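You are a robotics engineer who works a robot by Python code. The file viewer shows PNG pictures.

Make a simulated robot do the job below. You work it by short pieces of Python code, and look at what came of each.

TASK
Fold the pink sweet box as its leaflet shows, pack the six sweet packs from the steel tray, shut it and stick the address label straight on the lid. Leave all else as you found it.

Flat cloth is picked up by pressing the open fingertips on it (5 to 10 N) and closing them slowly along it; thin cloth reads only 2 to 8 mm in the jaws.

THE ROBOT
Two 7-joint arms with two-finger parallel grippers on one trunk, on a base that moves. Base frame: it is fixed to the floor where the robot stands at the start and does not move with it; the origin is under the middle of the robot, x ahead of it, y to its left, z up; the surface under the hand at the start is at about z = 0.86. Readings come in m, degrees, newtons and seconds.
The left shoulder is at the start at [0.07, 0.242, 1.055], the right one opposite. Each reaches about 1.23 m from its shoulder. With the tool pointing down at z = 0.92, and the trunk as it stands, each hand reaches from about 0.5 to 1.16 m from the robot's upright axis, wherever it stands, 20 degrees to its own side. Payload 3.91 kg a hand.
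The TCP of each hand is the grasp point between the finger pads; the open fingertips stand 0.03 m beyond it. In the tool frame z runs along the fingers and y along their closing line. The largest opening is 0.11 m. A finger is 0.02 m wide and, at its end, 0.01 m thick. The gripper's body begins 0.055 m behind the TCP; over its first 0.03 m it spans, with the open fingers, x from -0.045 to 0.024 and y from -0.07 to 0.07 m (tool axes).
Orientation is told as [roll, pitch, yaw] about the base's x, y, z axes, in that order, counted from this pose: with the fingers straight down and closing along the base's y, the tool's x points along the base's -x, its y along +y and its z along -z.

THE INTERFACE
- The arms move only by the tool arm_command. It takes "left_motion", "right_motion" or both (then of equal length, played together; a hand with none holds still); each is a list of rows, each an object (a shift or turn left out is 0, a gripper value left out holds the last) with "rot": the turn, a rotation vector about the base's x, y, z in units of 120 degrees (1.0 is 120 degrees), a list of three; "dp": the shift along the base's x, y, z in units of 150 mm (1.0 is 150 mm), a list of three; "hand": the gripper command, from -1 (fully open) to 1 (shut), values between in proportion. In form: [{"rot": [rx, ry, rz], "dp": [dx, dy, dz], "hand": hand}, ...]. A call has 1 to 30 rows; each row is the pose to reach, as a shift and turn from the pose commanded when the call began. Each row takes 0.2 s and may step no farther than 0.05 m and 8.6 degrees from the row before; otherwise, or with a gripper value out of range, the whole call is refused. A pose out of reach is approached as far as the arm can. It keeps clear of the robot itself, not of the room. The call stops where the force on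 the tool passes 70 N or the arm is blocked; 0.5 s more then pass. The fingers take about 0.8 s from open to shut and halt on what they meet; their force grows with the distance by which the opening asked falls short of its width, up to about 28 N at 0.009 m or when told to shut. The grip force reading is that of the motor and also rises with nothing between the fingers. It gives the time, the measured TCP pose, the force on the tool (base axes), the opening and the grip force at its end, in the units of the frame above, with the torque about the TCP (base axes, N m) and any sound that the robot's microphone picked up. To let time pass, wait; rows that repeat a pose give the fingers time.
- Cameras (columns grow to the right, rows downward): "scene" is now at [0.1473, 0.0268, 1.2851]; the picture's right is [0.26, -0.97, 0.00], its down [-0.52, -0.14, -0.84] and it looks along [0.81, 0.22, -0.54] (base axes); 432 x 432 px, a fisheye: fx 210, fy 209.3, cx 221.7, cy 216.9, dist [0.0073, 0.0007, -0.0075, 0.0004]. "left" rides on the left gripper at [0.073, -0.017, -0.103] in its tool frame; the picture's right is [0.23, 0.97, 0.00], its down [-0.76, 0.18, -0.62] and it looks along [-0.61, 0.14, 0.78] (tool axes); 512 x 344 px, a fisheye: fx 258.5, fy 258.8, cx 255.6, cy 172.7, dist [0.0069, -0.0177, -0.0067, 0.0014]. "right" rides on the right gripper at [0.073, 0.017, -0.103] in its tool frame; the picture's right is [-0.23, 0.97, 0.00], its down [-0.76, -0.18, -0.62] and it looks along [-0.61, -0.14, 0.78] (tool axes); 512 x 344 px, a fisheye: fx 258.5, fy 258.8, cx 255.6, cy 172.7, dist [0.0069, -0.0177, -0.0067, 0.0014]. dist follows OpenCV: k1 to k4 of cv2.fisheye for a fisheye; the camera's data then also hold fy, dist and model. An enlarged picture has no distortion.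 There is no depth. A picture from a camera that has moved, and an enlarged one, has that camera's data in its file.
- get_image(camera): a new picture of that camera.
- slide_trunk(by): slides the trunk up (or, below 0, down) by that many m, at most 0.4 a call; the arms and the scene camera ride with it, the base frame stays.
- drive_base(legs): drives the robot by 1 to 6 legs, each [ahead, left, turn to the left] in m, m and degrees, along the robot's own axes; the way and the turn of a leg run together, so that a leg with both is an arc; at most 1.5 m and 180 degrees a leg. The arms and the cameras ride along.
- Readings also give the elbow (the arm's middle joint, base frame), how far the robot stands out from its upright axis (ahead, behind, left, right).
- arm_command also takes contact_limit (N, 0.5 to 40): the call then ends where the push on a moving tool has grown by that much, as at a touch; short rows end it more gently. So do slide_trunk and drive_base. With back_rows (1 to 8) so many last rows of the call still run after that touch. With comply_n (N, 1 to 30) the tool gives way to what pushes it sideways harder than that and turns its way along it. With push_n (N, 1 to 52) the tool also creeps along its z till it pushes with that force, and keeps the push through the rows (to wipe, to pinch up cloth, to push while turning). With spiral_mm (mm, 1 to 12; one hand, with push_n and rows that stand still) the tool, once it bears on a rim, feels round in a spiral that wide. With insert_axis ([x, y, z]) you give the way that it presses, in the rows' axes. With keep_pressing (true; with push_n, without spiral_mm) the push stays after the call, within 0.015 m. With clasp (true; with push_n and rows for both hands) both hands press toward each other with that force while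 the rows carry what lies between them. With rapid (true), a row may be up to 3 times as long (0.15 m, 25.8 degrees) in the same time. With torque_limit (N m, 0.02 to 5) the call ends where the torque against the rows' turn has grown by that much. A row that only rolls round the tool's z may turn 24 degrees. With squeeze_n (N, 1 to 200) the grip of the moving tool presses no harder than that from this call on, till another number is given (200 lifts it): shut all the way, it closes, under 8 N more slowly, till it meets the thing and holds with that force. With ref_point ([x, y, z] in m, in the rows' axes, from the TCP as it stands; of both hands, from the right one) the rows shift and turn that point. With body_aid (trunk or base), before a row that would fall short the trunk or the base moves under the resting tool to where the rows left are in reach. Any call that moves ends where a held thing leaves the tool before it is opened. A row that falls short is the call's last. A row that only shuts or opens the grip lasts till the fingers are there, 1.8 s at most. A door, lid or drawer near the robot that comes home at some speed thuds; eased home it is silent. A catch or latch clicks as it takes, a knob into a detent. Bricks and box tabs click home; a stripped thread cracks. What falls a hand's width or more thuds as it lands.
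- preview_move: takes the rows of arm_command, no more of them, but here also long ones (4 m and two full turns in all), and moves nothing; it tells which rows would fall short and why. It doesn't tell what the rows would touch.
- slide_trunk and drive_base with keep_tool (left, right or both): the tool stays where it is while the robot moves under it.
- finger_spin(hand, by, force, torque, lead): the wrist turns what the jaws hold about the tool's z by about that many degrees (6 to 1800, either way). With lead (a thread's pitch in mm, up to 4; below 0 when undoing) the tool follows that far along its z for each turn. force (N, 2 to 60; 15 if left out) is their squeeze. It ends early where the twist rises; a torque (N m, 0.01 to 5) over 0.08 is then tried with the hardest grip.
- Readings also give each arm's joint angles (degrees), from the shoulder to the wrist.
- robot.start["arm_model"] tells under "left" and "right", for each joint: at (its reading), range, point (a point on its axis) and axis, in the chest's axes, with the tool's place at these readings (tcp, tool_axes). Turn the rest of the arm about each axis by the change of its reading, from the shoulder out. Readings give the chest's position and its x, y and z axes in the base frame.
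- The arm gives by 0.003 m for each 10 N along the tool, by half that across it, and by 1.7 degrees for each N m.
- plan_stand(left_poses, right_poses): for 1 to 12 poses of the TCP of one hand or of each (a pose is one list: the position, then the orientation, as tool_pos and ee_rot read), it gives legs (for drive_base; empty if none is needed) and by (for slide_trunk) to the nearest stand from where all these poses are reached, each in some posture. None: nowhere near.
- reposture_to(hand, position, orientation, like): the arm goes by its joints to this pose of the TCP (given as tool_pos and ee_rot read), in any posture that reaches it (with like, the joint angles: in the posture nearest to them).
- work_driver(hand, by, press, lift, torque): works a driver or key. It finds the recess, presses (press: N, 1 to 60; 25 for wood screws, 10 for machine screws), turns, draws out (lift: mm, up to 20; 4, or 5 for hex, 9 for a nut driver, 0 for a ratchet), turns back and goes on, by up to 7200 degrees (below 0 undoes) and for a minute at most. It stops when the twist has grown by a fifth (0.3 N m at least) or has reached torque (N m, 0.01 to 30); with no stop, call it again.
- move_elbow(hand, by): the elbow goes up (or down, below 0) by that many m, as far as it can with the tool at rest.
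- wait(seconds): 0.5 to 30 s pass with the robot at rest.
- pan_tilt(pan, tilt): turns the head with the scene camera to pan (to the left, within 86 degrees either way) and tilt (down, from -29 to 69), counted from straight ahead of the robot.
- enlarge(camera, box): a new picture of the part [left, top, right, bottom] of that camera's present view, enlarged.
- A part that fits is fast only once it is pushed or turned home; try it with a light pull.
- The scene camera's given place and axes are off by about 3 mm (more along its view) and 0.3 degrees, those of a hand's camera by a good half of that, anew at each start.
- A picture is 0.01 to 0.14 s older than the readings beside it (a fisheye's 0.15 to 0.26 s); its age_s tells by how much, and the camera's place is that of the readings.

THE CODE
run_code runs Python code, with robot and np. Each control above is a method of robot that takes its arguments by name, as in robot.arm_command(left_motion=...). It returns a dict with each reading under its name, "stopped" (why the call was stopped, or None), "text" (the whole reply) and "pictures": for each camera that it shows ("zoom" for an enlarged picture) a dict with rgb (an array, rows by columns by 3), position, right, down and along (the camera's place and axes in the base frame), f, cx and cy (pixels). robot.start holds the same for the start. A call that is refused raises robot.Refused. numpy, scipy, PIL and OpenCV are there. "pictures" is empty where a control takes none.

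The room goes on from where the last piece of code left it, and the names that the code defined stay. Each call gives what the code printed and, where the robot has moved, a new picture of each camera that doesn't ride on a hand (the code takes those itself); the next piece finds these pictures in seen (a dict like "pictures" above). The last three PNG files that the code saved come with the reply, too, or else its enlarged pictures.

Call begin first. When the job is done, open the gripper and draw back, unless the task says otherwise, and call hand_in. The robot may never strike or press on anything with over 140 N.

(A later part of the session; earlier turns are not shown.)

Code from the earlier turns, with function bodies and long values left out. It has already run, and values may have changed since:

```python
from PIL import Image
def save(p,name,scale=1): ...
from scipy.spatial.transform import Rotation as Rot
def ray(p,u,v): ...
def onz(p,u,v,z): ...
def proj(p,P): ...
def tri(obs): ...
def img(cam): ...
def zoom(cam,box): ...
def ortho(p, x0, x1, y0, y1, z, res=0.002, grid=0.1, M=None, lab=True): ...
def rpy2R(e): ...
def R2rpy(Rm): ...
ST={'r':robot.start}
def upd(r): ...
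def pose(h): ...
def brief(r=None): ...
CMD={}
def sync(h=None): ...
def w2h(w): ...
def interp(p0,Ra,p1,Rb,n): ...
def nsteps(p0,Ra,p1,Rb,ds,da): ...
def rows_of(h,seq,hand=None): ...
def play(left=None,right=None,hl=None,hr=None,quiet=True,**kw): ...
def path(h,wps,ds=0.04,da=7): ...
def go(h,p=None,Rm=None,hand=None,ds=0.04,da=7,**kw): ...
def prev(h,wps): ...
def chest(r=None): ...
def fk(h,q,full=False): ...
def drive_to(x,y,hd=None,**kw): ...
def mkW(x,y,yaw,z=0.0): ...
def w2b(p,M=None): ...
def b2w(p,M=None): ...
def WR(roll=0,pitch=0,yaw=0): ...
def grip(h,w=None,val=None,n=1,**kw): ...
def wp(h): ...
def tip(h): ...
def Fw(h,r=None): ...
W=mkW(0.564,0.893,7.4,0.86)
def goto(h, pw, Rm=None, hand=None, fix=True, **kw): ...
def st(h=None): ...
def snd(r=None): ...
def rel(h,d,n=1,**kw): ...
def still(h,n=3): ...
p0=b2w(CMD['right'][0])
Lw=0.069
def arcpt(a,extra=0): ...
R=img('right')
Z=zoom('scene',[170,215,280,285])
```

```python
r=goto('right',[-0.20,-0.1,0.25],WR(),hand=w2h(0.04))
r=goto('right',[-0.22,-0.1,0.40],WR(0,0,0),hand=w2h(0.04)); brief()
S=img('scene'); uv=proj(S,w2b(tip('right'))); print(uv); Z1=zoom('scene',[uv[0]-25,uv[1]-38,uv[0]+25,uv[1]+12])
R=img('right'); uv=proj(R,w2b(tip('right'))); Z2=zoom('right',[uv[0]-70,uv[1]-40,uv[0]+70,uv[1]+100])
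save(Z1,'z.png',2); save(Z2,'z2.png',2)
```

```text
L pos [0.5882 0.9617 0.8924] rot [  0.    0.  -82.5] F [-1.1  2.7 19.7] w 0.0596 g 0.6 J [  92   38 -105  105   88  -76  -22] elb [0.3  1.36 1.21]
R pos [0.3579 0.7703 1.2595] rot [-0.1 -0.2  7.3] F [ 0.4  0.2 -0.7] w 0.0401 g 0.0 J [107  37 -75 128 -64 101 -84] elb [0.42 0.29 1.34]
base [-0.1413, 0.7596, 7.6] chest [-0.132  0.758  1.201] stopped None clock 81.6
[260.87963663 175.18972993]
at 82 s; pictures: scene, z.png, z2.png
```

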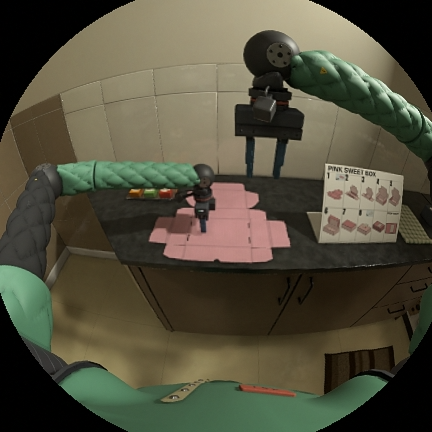

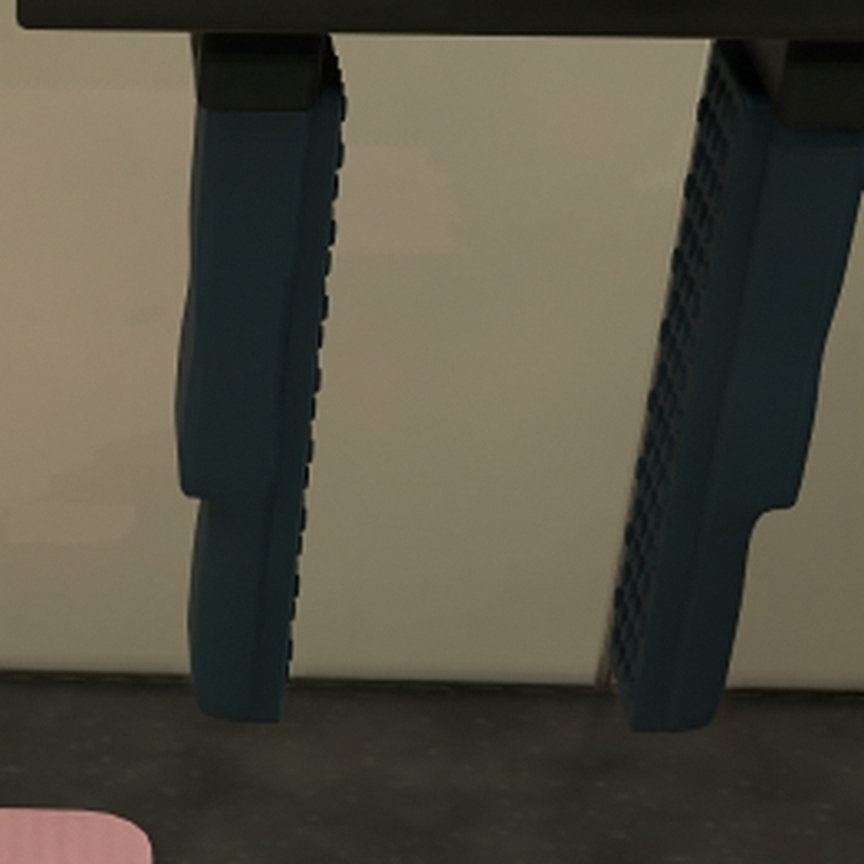

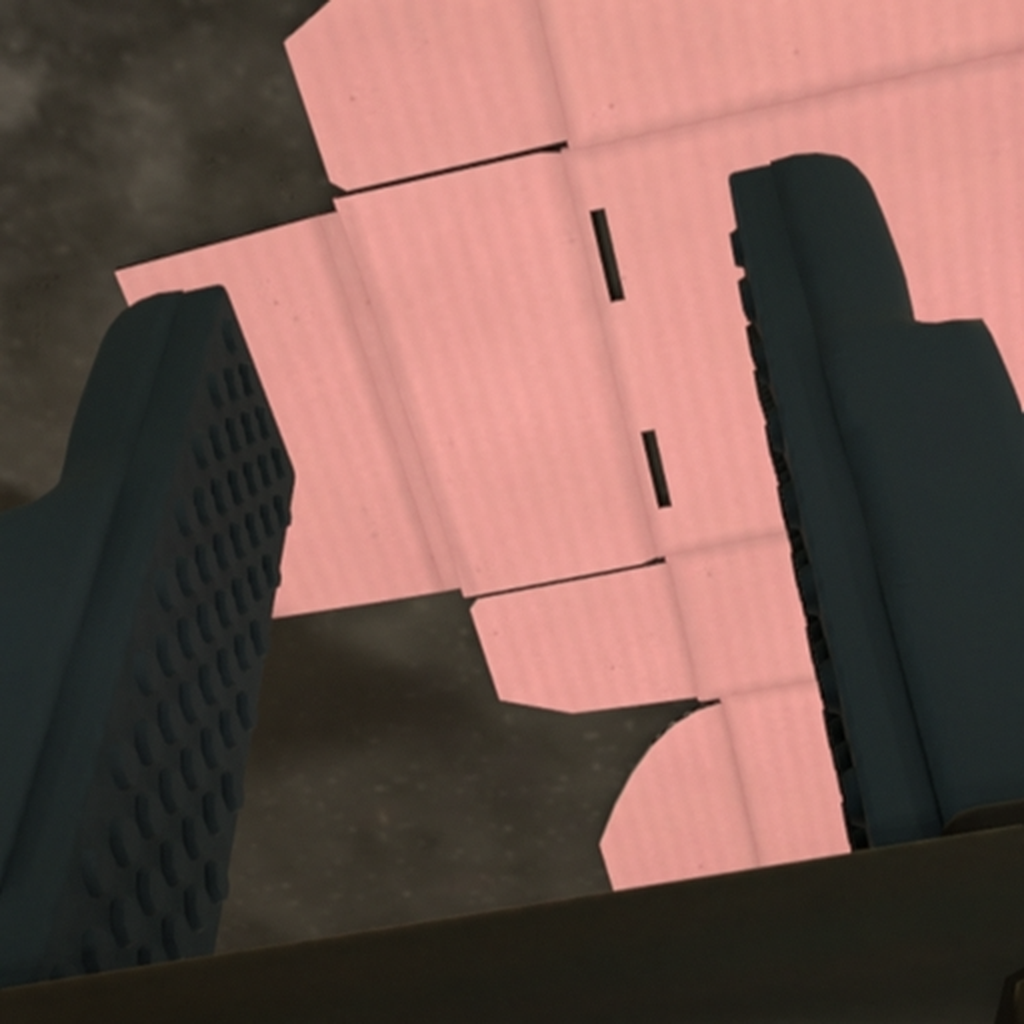

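```python
def tilt(Rm,axis_w,deg):
    return Rot.from_rotvec(W[:3,:3]@np.array(axis_w,float)*np.radians(deg)).as_matrix()@Rm
def tcp_for(pt_w,Rm,off):   # W point of a tool-frame offset -> TCP in W
    return b2w(w2b(pt_w)-Rm@np.array(off,float))
def at(h,off):
    p,Rm=pose(h); return b2w(p+Rm@np.array(off,float))
def cat(h,off):
    p,Rm=CMD[h]; return b2w(p+Rm@np.array(off,float))
Rp=tilt(WR(0,0,-90),[0,1,0],-4); wq=0.05; OFF=[0,-wq/2,0.03]
print((W[:3,:3].T@Rp).round(3))
r=goto('right',tcp_for([-0.152,-0.06,0.06],Rp,OFF),Rp,hand=w2h(wq))
r=goto('right',tcp_for([-0.152,-0.06,0.008],Rp,OFF),Rp); print(at('right',OFF)); brief()
r=go('right',w2b(tcp_for([-0.152,-0.06,-0.005],Rp,OFF)),None,ds=0.001,contact_limit=2); print(at('right',OFF)); st()
R=img('right'); save(R,'r.png',2)
uv=proj(R,w2b(at('right',OFF))); Z2=zoom('right',[uv[0]-40,uv[1]-40,uv[0]+40,uv[1]+40]); save(Z2,'z2.png',1.5)
```

```text
[[-0.     0.998  0.07 ]
 [ 1.     0.     0.   ]
 [-0.     0.07  -0.998]]
[-0.15172288 -0.05850416  0.00955005]
L pos [0.5883 0.9617 0.8924] rot [  0.    0.  -82.6] F [ 0.1  1.6 19.9] w 0.0596 g 0.2 J [  94   37 -106  105   89  -76  -22] elb [0.31 1.36 1.21]
R pos [0.4439 0.824  0.9013] rot [  4.2  -0.3 -82.9] F [ 0.2  0.1 -0.2] w 0.0499 g 0.0 J [  89   33 -100  124 -102   82    3] elb [0.46 0.33 1.18]
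base [-0.1414, 0.7595, 7.6] chest [-0.132  0.759  1.188] stopped None clock 86.5
STOPPED stopped in row 11 (right hand): the force on the tool changed by as much as was asked; the commanded pose now lies on the row's line, as far along as the tool got
[-0.15206289 -0.05956924  0.00055005]
L tip [0.0319 0.0595 0.0024] rpy [  0.   0. -90.] F [-0.1  2.  20.4] T [ 0.04 -0.03  0.01] w 0.0596
R tip [-0.1271 -0.0597  0.0024] rpy [  4.2  -0.3 -90.3] F [-0.5 -0.6  0.9] T [-0.03  0.04 -0.02] w 0.0499
at 89 s; pictures: scene, r.png, z2.png
```

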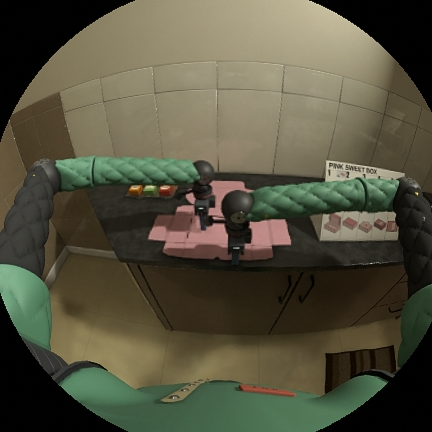

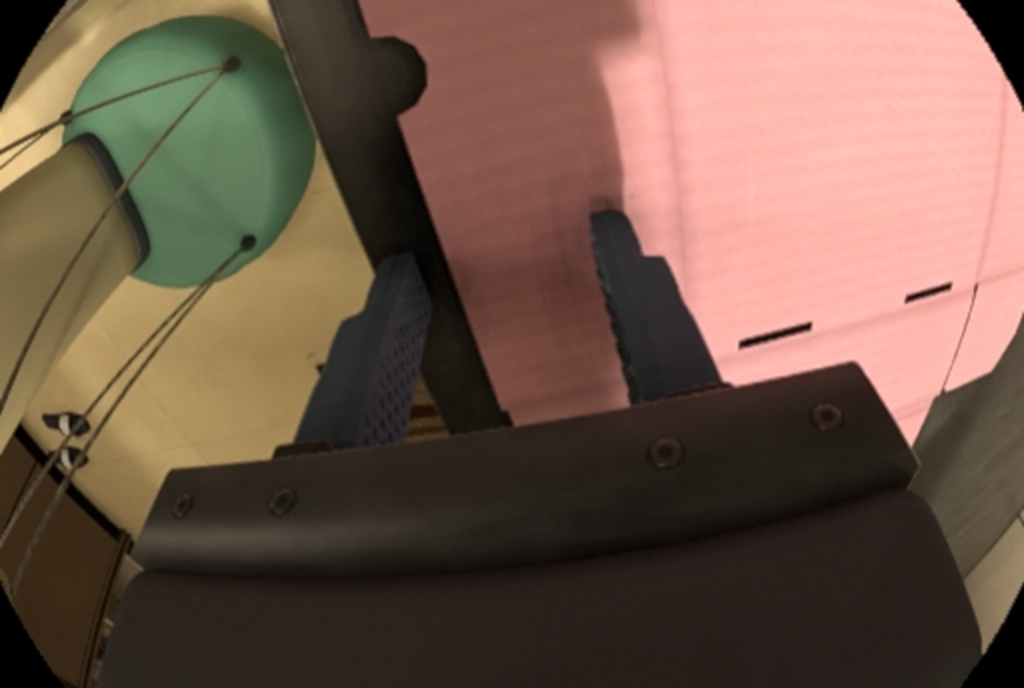

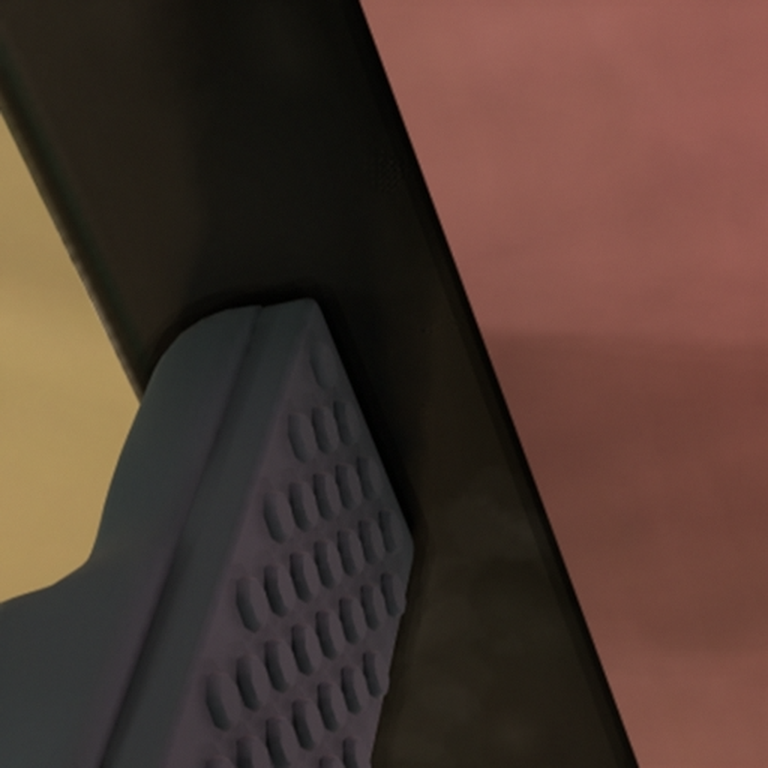

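```python
rel('right',[0.004,0,0],2)
for i in range(10):
    rel('right',[0.001,0,0]); still('right',2); print(np.round(cat('right',OFF),4),np.round(at('right',OFF),4),Fw('right').round(1))
    if Fw('right')[0]<-4.5: break
p0=b2w(CMD['right'][0])
for a in [3,6,10,15]:
    play(right=[(w2b(arcpt(a,0.0005)),CMD['right'][1])]*3); print(a,np.round(at('right',OFF),4),Fw('right').round(1))
R=img('right'); save(R,'r.png',2)
uv=proj(R,w2b(at('right',OFF))); Z2=zoom('right',[uv[0]-40,uv[1]-40,uv[0]+40,uv[1]+40]); save(Z2,'z2.png',1.5)
Z=zoom('scene',[170,215,280,285]); save(Z,'z.png',2)
```

```text
[-0.1471 -0.0596  0.0006] [-0.1467 -0.0607  0.0024] [-0.6 -0.5 -0.2]
[-0.1461 -0.0596  0.0006] [-0.1447 -0.0603  0.0023] [ 0.5 -0.2 -0.2]
[-0.1451 -0.0596  0.0006] [-0.146  -0.0595  0.0017] [ 0.6  0.3 -0.7]
[-0.1441 -0.0596  0.0006] [-0.1446 -0.0598  0.0015] [ 0.1 -0.2  0. ]
[-0.1431 -0.0596  0.0006] [-0.1445 -0.0612  0.002 ] [-0.1  0.5 -0.8]
[-0.1421 -0.0596  0.0006] [-0.143  -0.061   0.0006] [-2.6 -1.5  0.4]
[-0.1411 -0.0596  0.0006] [-0.1427 -0.0609  0.0006] [-4.9 -1.  -0.4]
3 [-0.1415 -0.0611  0.0037] [-4.5 -2.1 -1.1]
6 [-0.1408 -0.0602  0.0078] [-6.6 -2.  -1.5]
10 [-0.1422 -0.061   0.0121] [-6.4 -2.  -1.8]
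15 [-0.138  -0.0605  0.0189] [-0.6 -1.1  0.1]
at 100 s; pictures: scene, r.png, z2.png, z.png
```

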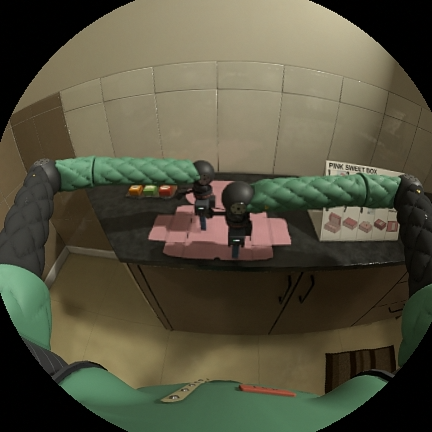

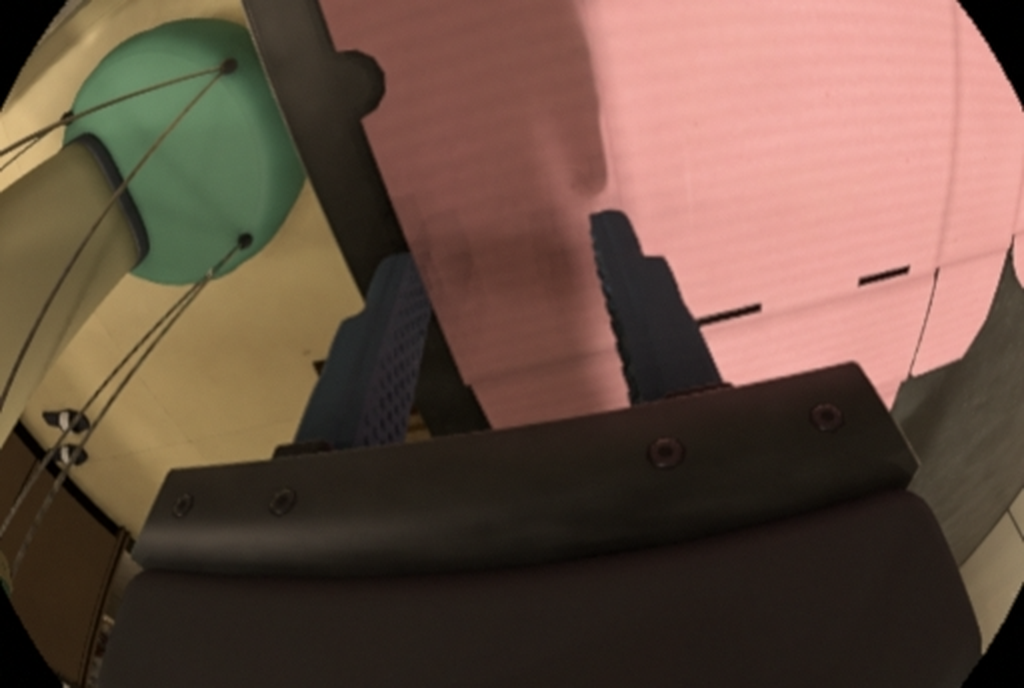

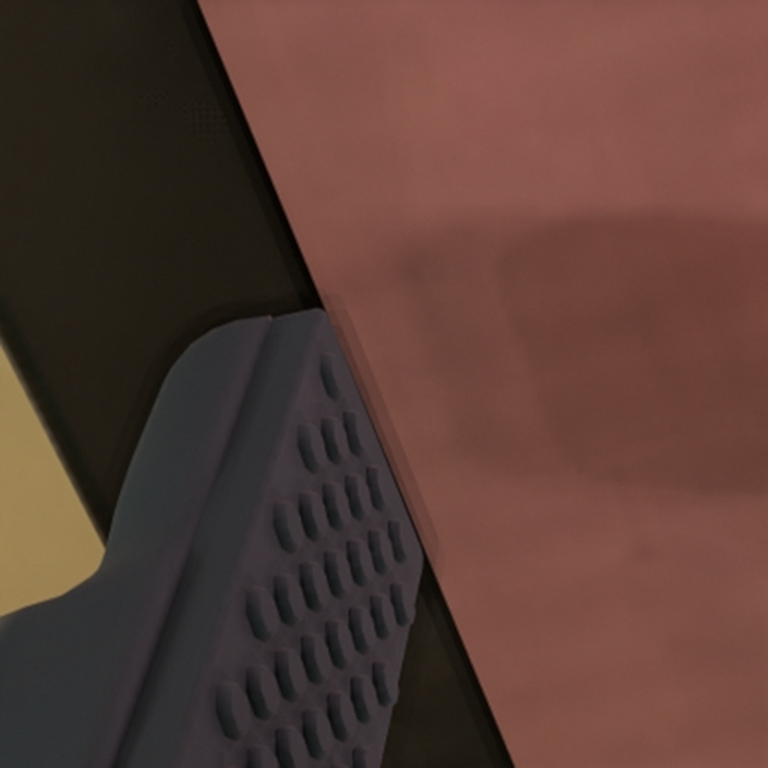

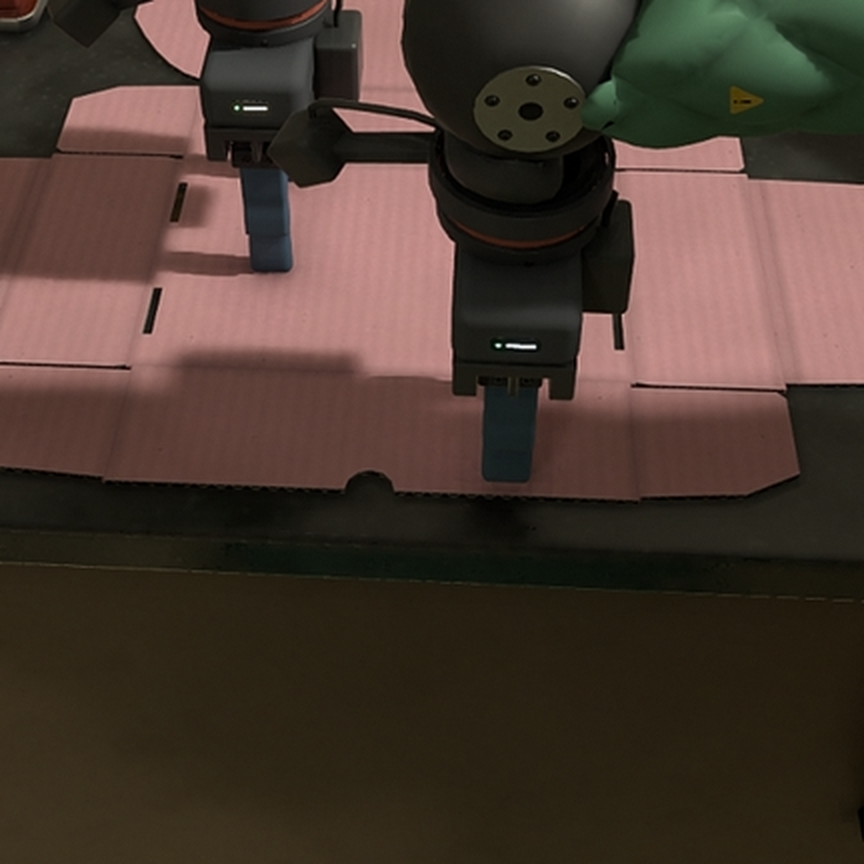

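```python
r=goto('right',tcp_for([-0.153,-0.06,0.019],Rp,OFF),Rp,fix=False)
r=goto('right',tcp_for([-0.153,-0.06,0.008],Rp,OFF),Rp)
r=go('right',w2b(tcp_for([-0.153,-0.06,-0.005],Rp,OFF)),None,ds=0.001,contact_limit=2); print(at('right',OFF)); st()
R=img('right'); save(R,'r.png',2)
uv=proj(R,w2b(at('right',OFF))); Z2=zoom('right',[uv[0]-40,uv[1]-40,uv[0]+40,uv[1]+40]); save(Z2,'z2.png',1.5)
Z=zoom('scene',[170,215,280,285]); save(Z,'z.png',2)
```

```text
STOPPED stopped in row 8 (right hand): the force on the tool changed by as much as was asked; the commanded pose now lies on the row's line, as far along as the tool got
[-0.15293354 -0.05938969  0.00054927]
L tip [0.0322 0.0595 0.0024] rpy [  0.    0.  -89.8] F [ 2.   1.2 19.7] T [ 0.03 -0.06  0.11] w 0.0596
R tip [-0.128  -0.0594  0.0022] rpy [  3.7   0.1 -90. ] F [ 0.3  0.2 -0.1] T [-0.05  0.03  0.03] w 0.05
at 104 s; pictures: scene, r.png, z2.png, z.png
```

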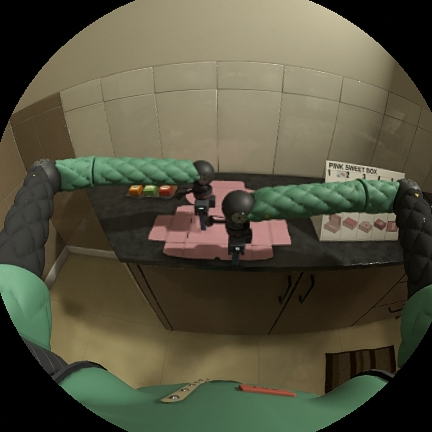

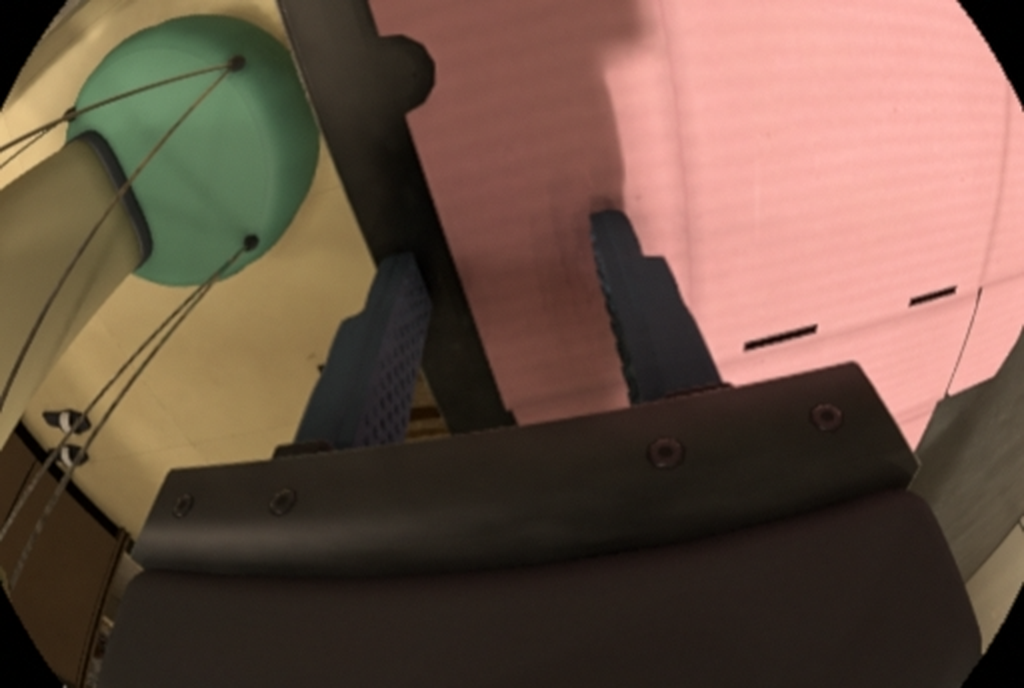

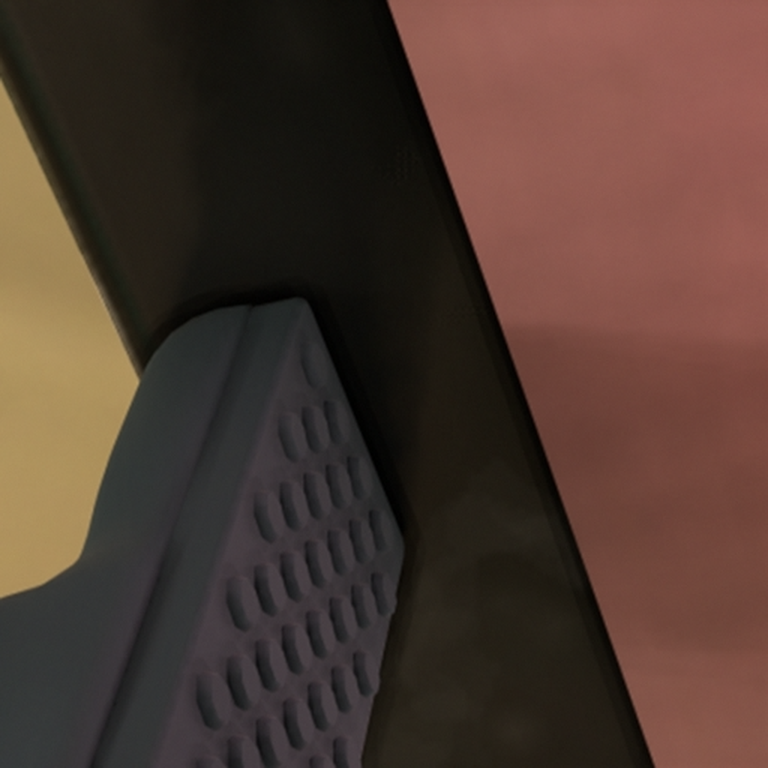

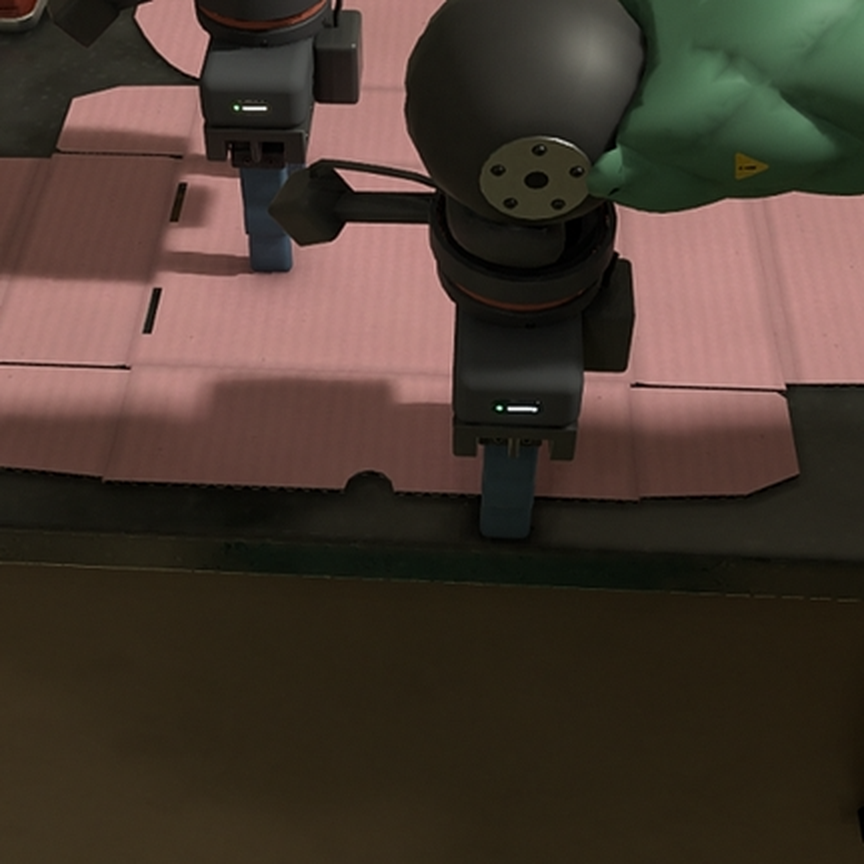

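```python
r=play(left=[CMD['left']]*5,push_n=32,keep_pressing=True)
r=goto('right',tcp_for([-0.153,-0.06,0.008],Rp,OFF),Rp,fix=False)
r=goto('right',tcp_for([-0.149,-0.028,0.007],Rp,OFF),Rp)
r=go('right',w2b(tcp_for([-0.149,-0.028,-0.005],Rp,OFF)),None,ds=0.001,contact_limit=2); print(at('right',OFF))
rel('right',[0.002,0,-0.0012],2); print(np.round(at('right',OFF),4),Fw('right').round(1))
for i in range(10):
    rel('right',[0.001,0,0]); still('right',2); print(np.round(cat('right',OFF),4),np.round(at('right',OFF),4),Fw('right').round(1))
    if Fw('right')[0]<-10: break
p0=b2w(CMD['right'][0]); Lw=0.068
ex=0.0005
for a in [5,10,15,20,25,30]:
    play(right=[(w2b(arcpt(a,ex)),CMD['right'][1])]*2); F=Fw('right'); ar=np.radians(a)
    N=-F[0]*np.cos(ar)+F[2]*np.sin(ar); T=-F[0]*np.sin(ar)-F[2]*np.cos(ar)
    print(a,np.round(at('right',OFF),4),F.round(1),'N,T',round(N,1),round(T,1))
    if N<2: break
    ex+=np.clip((11-N)/4000,-0.001,0.001)
st()
R=img('right'); save(R,'r.png',2)
Z=zoom('scene',[170,215,280,285]); save(Z,'z.png',2)
```

```text
STOPPED stopped in row 10 (right hand): the force on the tool changed by as much as was asked; the commanded pose now lies on the row's line, as far along as the tool got
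[-0.14827308 -0.02861054  0.00131041]
[-0.1468 -0.0298  0.0006] [-1.9 -1.9  3.2]
[-1.453e-01 -2.860e-02  1.000e-04] [-0.1459 -0.029   0.0006] [-2.1  0.2  2.4]
[-1.443e-01 -2.860e-02  1.000e-04] [-0.144  -0.0298  0.0005] [-1.9 -0.5  2. ]
[-1.433e-01 -2.860e-02  1.000e-04] [-1.439e-01 -2.980e-02  1.000e-04] [-1.4 -0.3  3.3]
[-1.423e-01 -2.860e-02  1.000e-04] [-0.1432 -0.03    0.0015] [-3.3  0.3  2.3]
[-1.413e-01 -2.860e-02  1.000e-04] [-0.1421 -0.028  -0.0003] [-2.9 -2.   2.9]
[-1.403e-01 -2.860e-02  1.000e-04] [-0.1419 -0.028  -0.0003] [-4.  -2.7  3.7]
[-1.393e-01 -2.860e-02  1.000e-04] [-0.1426 -0.029   0.0013] [-6.6 -2.   3.6]
[-1.383e-01 -2.860e-02  1.000e-04] [-0.1421 -0.029   0.0012] [-10.3   0.5   3.4]
5 [-0.1406 -0.0293  0.0051] [-11.9  -2.6   0. ] N,T 11.9 1.0
10 [-0.1394 -0.0289  0.0101] [-9.9 -2.  -0.3] N,T 9.7 2.0
15 [-0.1381 -0.0299  0.017 ] [-12.1  -2.6  -0.7] N,T 11.5 3.8
20 [-0.1325 -0.0284  0.0226] [-0.2 -0.3 -1.3] N,T -0.2 1.3
L tip [0.0316 0.0594 0.0035] rpy [ -0.1  -0.1 -89.6] F [-0.3  1.8 30.7] T [0.05 0.02 0.18] w 0.0596
R tip [-0.1075 -0.0284  0.0244] rpy [  4.2  -0.4 -90. ] F [-0.2 -0.3 -1.3] T [-0.02  0.05  0.01] w 0.0499
at 119 s; pictures: scene, r.png, z.png
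```

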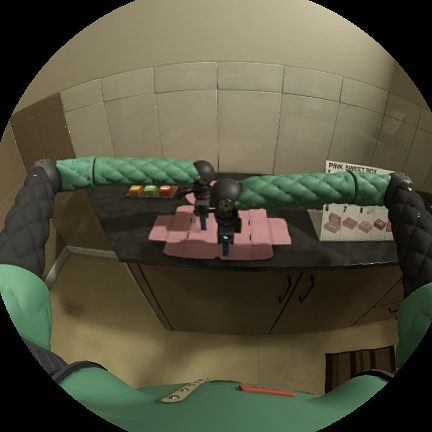

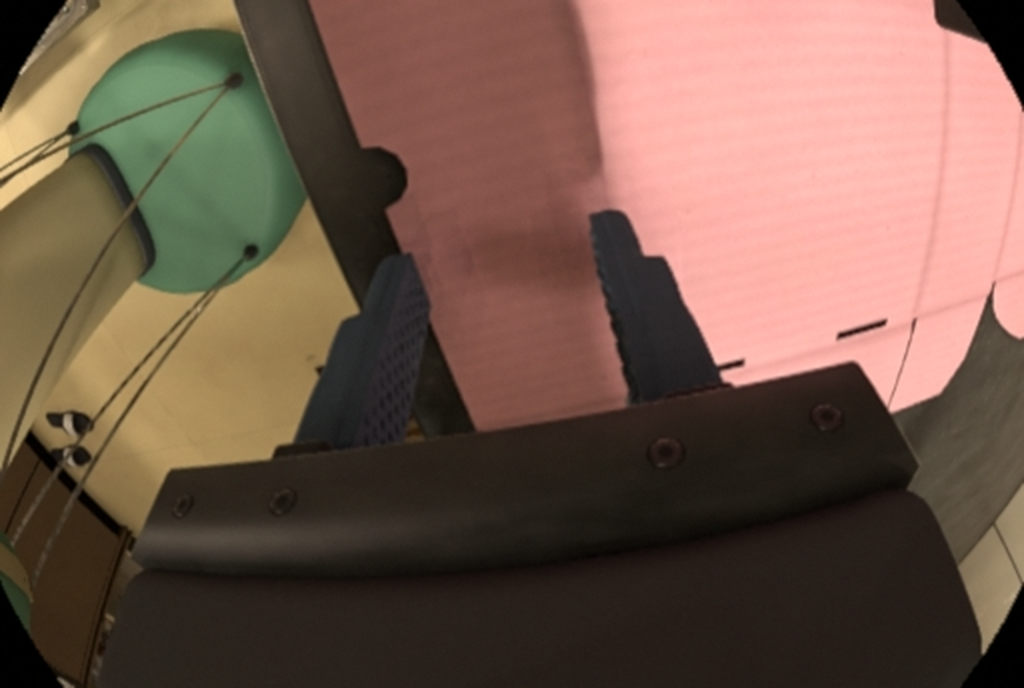

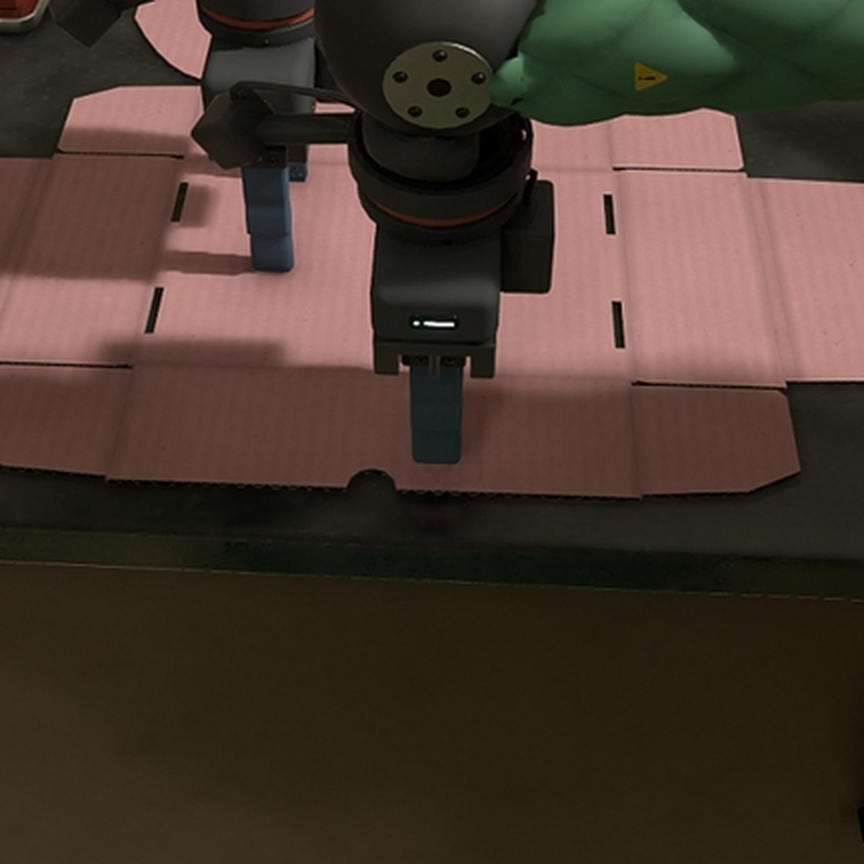

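```python
r=goto('right',[-0.25,-0.10,0.12],WR(0,0,-90))
sync('left')
r=play(left=[CMD['left']]*5,push_n=6); st('left')
p,Rm=CMD['left']; seq=[(p+W[:3,:3]@np.array([-0.05*(i+1)/15,0,0]),Rm) for i in range(15)]
r=play(left=seq,push_n=6); st('left')
Z=zoom('scene',[140,170,300,290]); save(Z,'z.png',2)
Image.fromarray(ortho(Z,-0.25,0.4,-0.35,0.35,0.002,res=0.0007,grid=0.05,M=W)).save('b.png')
```

```text
L tip [0.0305 0.06   0.0033] rpy [  0.1   0.  -90. ] F [ 4.  -0.1  4.9] T [ 0.02 -0.11  0.04] w 0.0596
L tip [-0.0206  0.0596  0.002 ] rpy [  0.1   0.  -90. ] F [1.4 0.2 5.2] T [ 0.01 -0.05 -0.04] w 0.0596
at 126 s; pictures: scene, z.png, b.png
```

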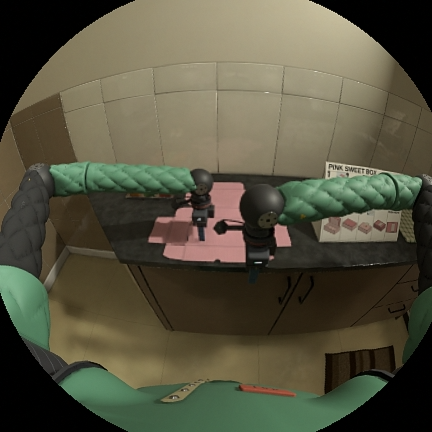

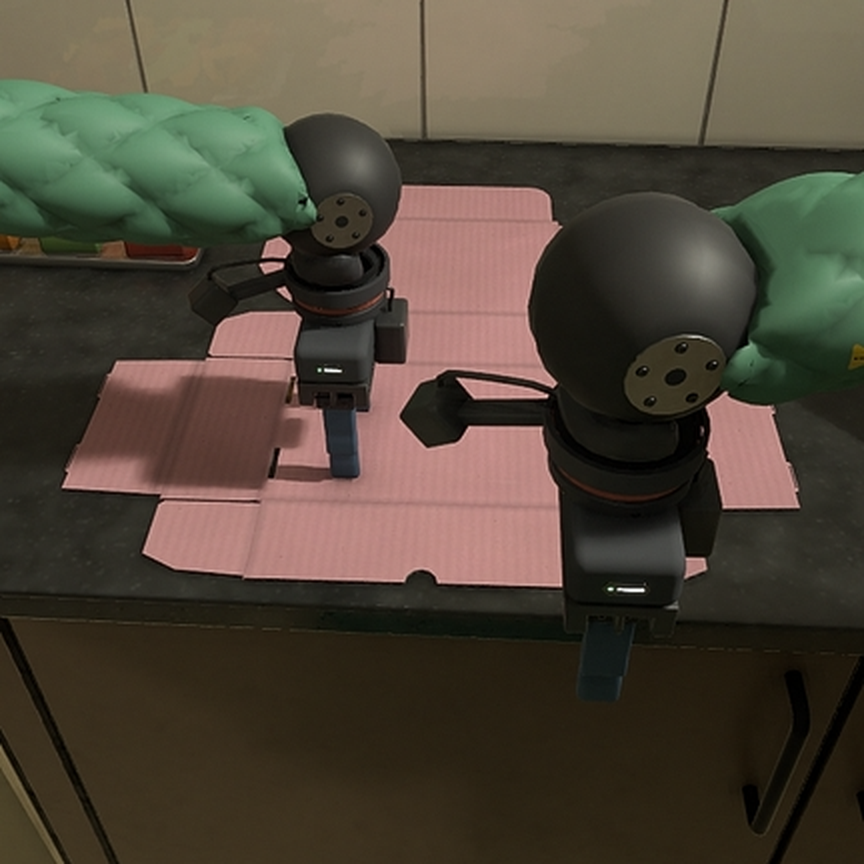

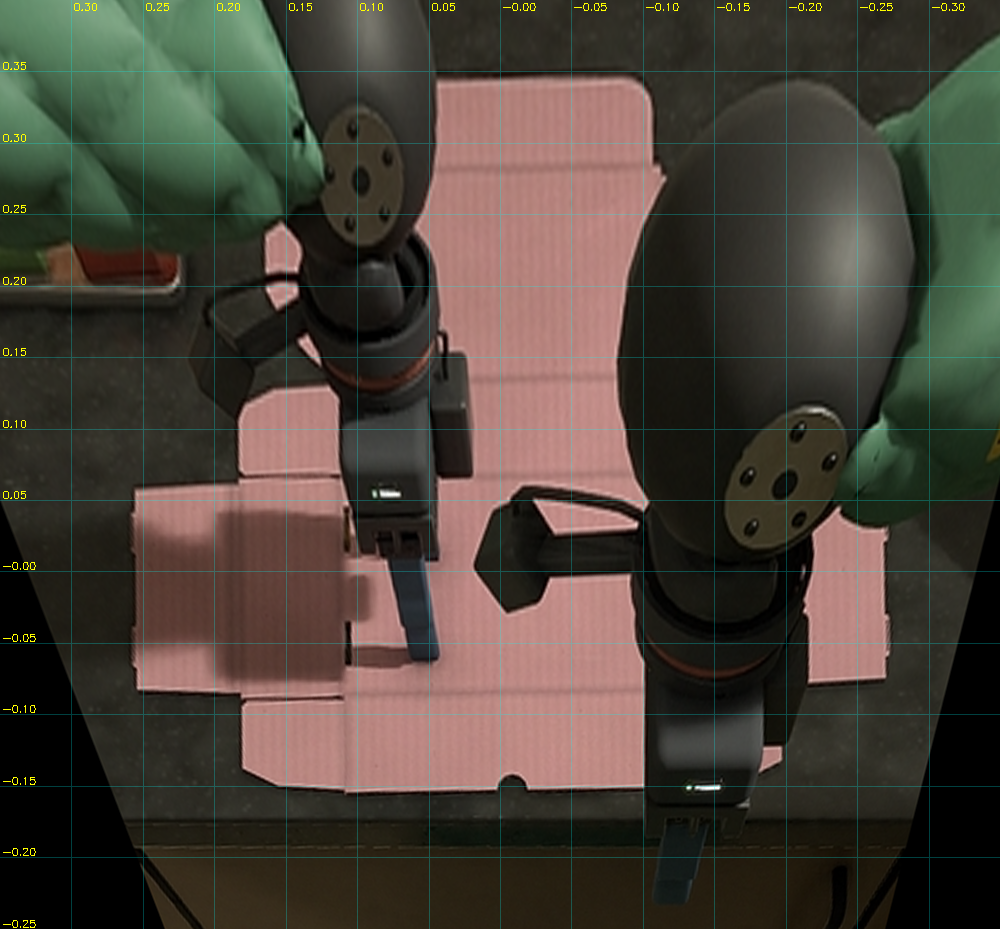

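```python
def touch_down(h,maxd=0.016,lim=2,extra=0.0):
    p,Rm=CMD[h]; r=go(h,p+np.array([0,0,-maxd]),None,ds=0.001,contact_limit=lim)
    if not r['stopped']: print('NO TOUCH',h)
    if extra: rel(h,[0,0,-extra])
    return r
_play=play
def play(left=None,right=None,hl=None,hr=None,**kw):
    seqs={k:list(v) for k,v in (('left',left),('right',right)) if v is not None}
    n=max(len(v) for v in seqs.values())
    for k in seqs: seqs[k]+= [seqs[k][-1]]*(n-len(seqs[k]))
    nch=int(np.ceil(n/30)); ch=int(np.ceil(n/nch))
    for i in range(0,n,ch):
        a={k+'_motion':rows_of(k,v[i:i+ch],hl if k=='left' else hr) for k,v in seqs.items()}
        r=upd(robot.arm_command(**a,**kw)); snd(r)
        if r['stopped']:
            for k in seqs: sync(k)
            print('STOP:',r['stopped'][:75] if 'as much as was asked' in r['stopped'] else r['stopped']); return r
        bad=False
        for k,v in seqs.items():
            s=v[i:i+ch][-1]; CMD[k]=(np.array(s[0]),np.array(s[1]))
            if 'push_n' in kw or 'comply_n' in kw: sync(k)
            e=np.linalg.norm(pose(k)[0]-CMD[k][0])
            if e>0.012: print('WARN',k,'off by',round(e,4)); sync(k); bad=True
        if bad: r['stopped']='off'; return r
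    return r
rel('left',[0,0,0.05],3)
r=goto('left',[0.085,0.235,0.08],WR(),hand=1.0)
r=goto('left',[0.085,0.235,0.038],WR())
r=goto('right',[-0.15,-0.2,0.12],WR(0,0,-45),hand=1.0)
r=goto('right',[0.085,-0.235,0.08],WR())
r=goto('right',[0.085,-0.235,0.038],WR())
touch_down('left',extra=0.0005); touch_down('right',extra=0.0005); st(); brief()
Z=zoom('scene',[130,170,310,290]); save(Z,'z.png',2)
```

```text
STOP: stopped in row 10 (left hand): the force on the tool changed by as much as 
STOP: stopped in row 9 (right hand): the force on the tool changed by as much as 
L tip [0.0845 0.2379 0.0011] rpy [-0.3  0.1  0. ] F [-1.2 -0.  -0.2] T [-0.04 -0.    0.01] w 0.0
R tip [ 8.340e-02 -2.346e-01 -2.000e-04] rpy [ 0.2  0.  -0.1] F [ 0.2 -1.3  1.7] T [-0.03 -0.03 -0.01] w 0.0
L pos [0.6175 1.1456 0.8911] rot [-0.3  0.1  7.4] F [-1.2 -0.2 -0.2] w 0.0 g 22.3 J [  93   50 -105   99   90  -76   50] elb [0.22 1.44 1.21]
R pos [0.6772 0.6766 0.8898] rot [0.2 0.  7.3] F [ 0.4 -1.3  1.7] w 0.0 g 20.6 J [  86   43  -96   99  -95   81 -123] elb [0.42 0.24 1.16]
base [-0.1413, 0.7595, 7.6] chest [-0.131  0.76   1.193] stopped None clock 144.2
at 144 s; pictures: scene, z.png
```

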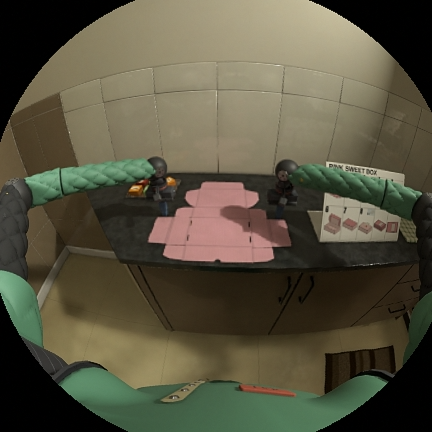

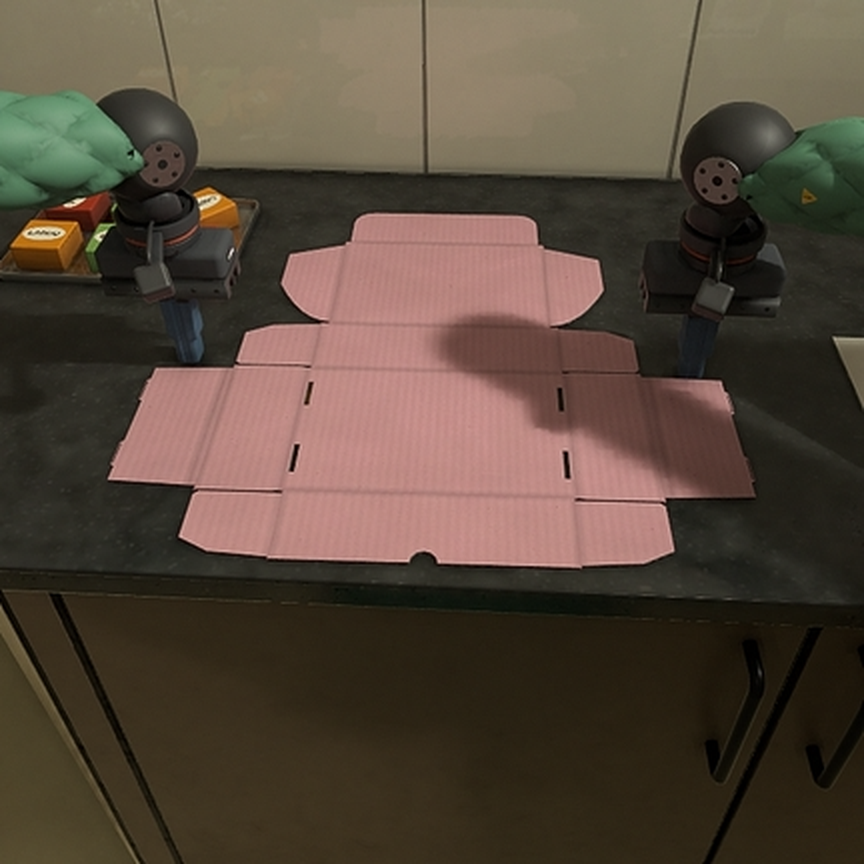

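```python
def lin(h,d,n):
    p,Rm=CMD[h]; d=W[:3,:3]@np.array(d,float); return [(p+d*(i+1)/n,Rm) for i in range(n)]
rel('left',[0,0,-0.0007])
r=play(left=lin('left',[-0.062,0,0],24),right=lin('right',[-0.062,0,0],24)); st()
r=play(left=lin('left',[0.004,0,0.002],2),right=lin('right',[0.004,0,0.002],2))
r=play(left=lin('left',[0.0,0,0.10],3),right=lin('right',[0.0,0,0.10],3))
Z=zoom('scene',[130,170,310,290]); save(Z,'z.png',2)
Image.fromarray(ortho(Z,-0.25,0.4,-0.35,0.35,0.002,res=0.0007,grid=0.05,M=W)).save('b.png')
```

```text
L tip [0.0224 0.2372 0.0011] rpy [-0.3  0.1  0. ] F [1.2 1.9 2.1] T [ 0.09 -0.02 -0.02] w 0.0
R tip [ 0.0222 -0.2355  0.001 ] rpy [ 0.2 -0.1 -0.1] F [-0.2 -0.4  0.2] T [-0.02  0.06  0.  ] w 0.0
at 151 s; pictures: scene, z.png, b.png
```

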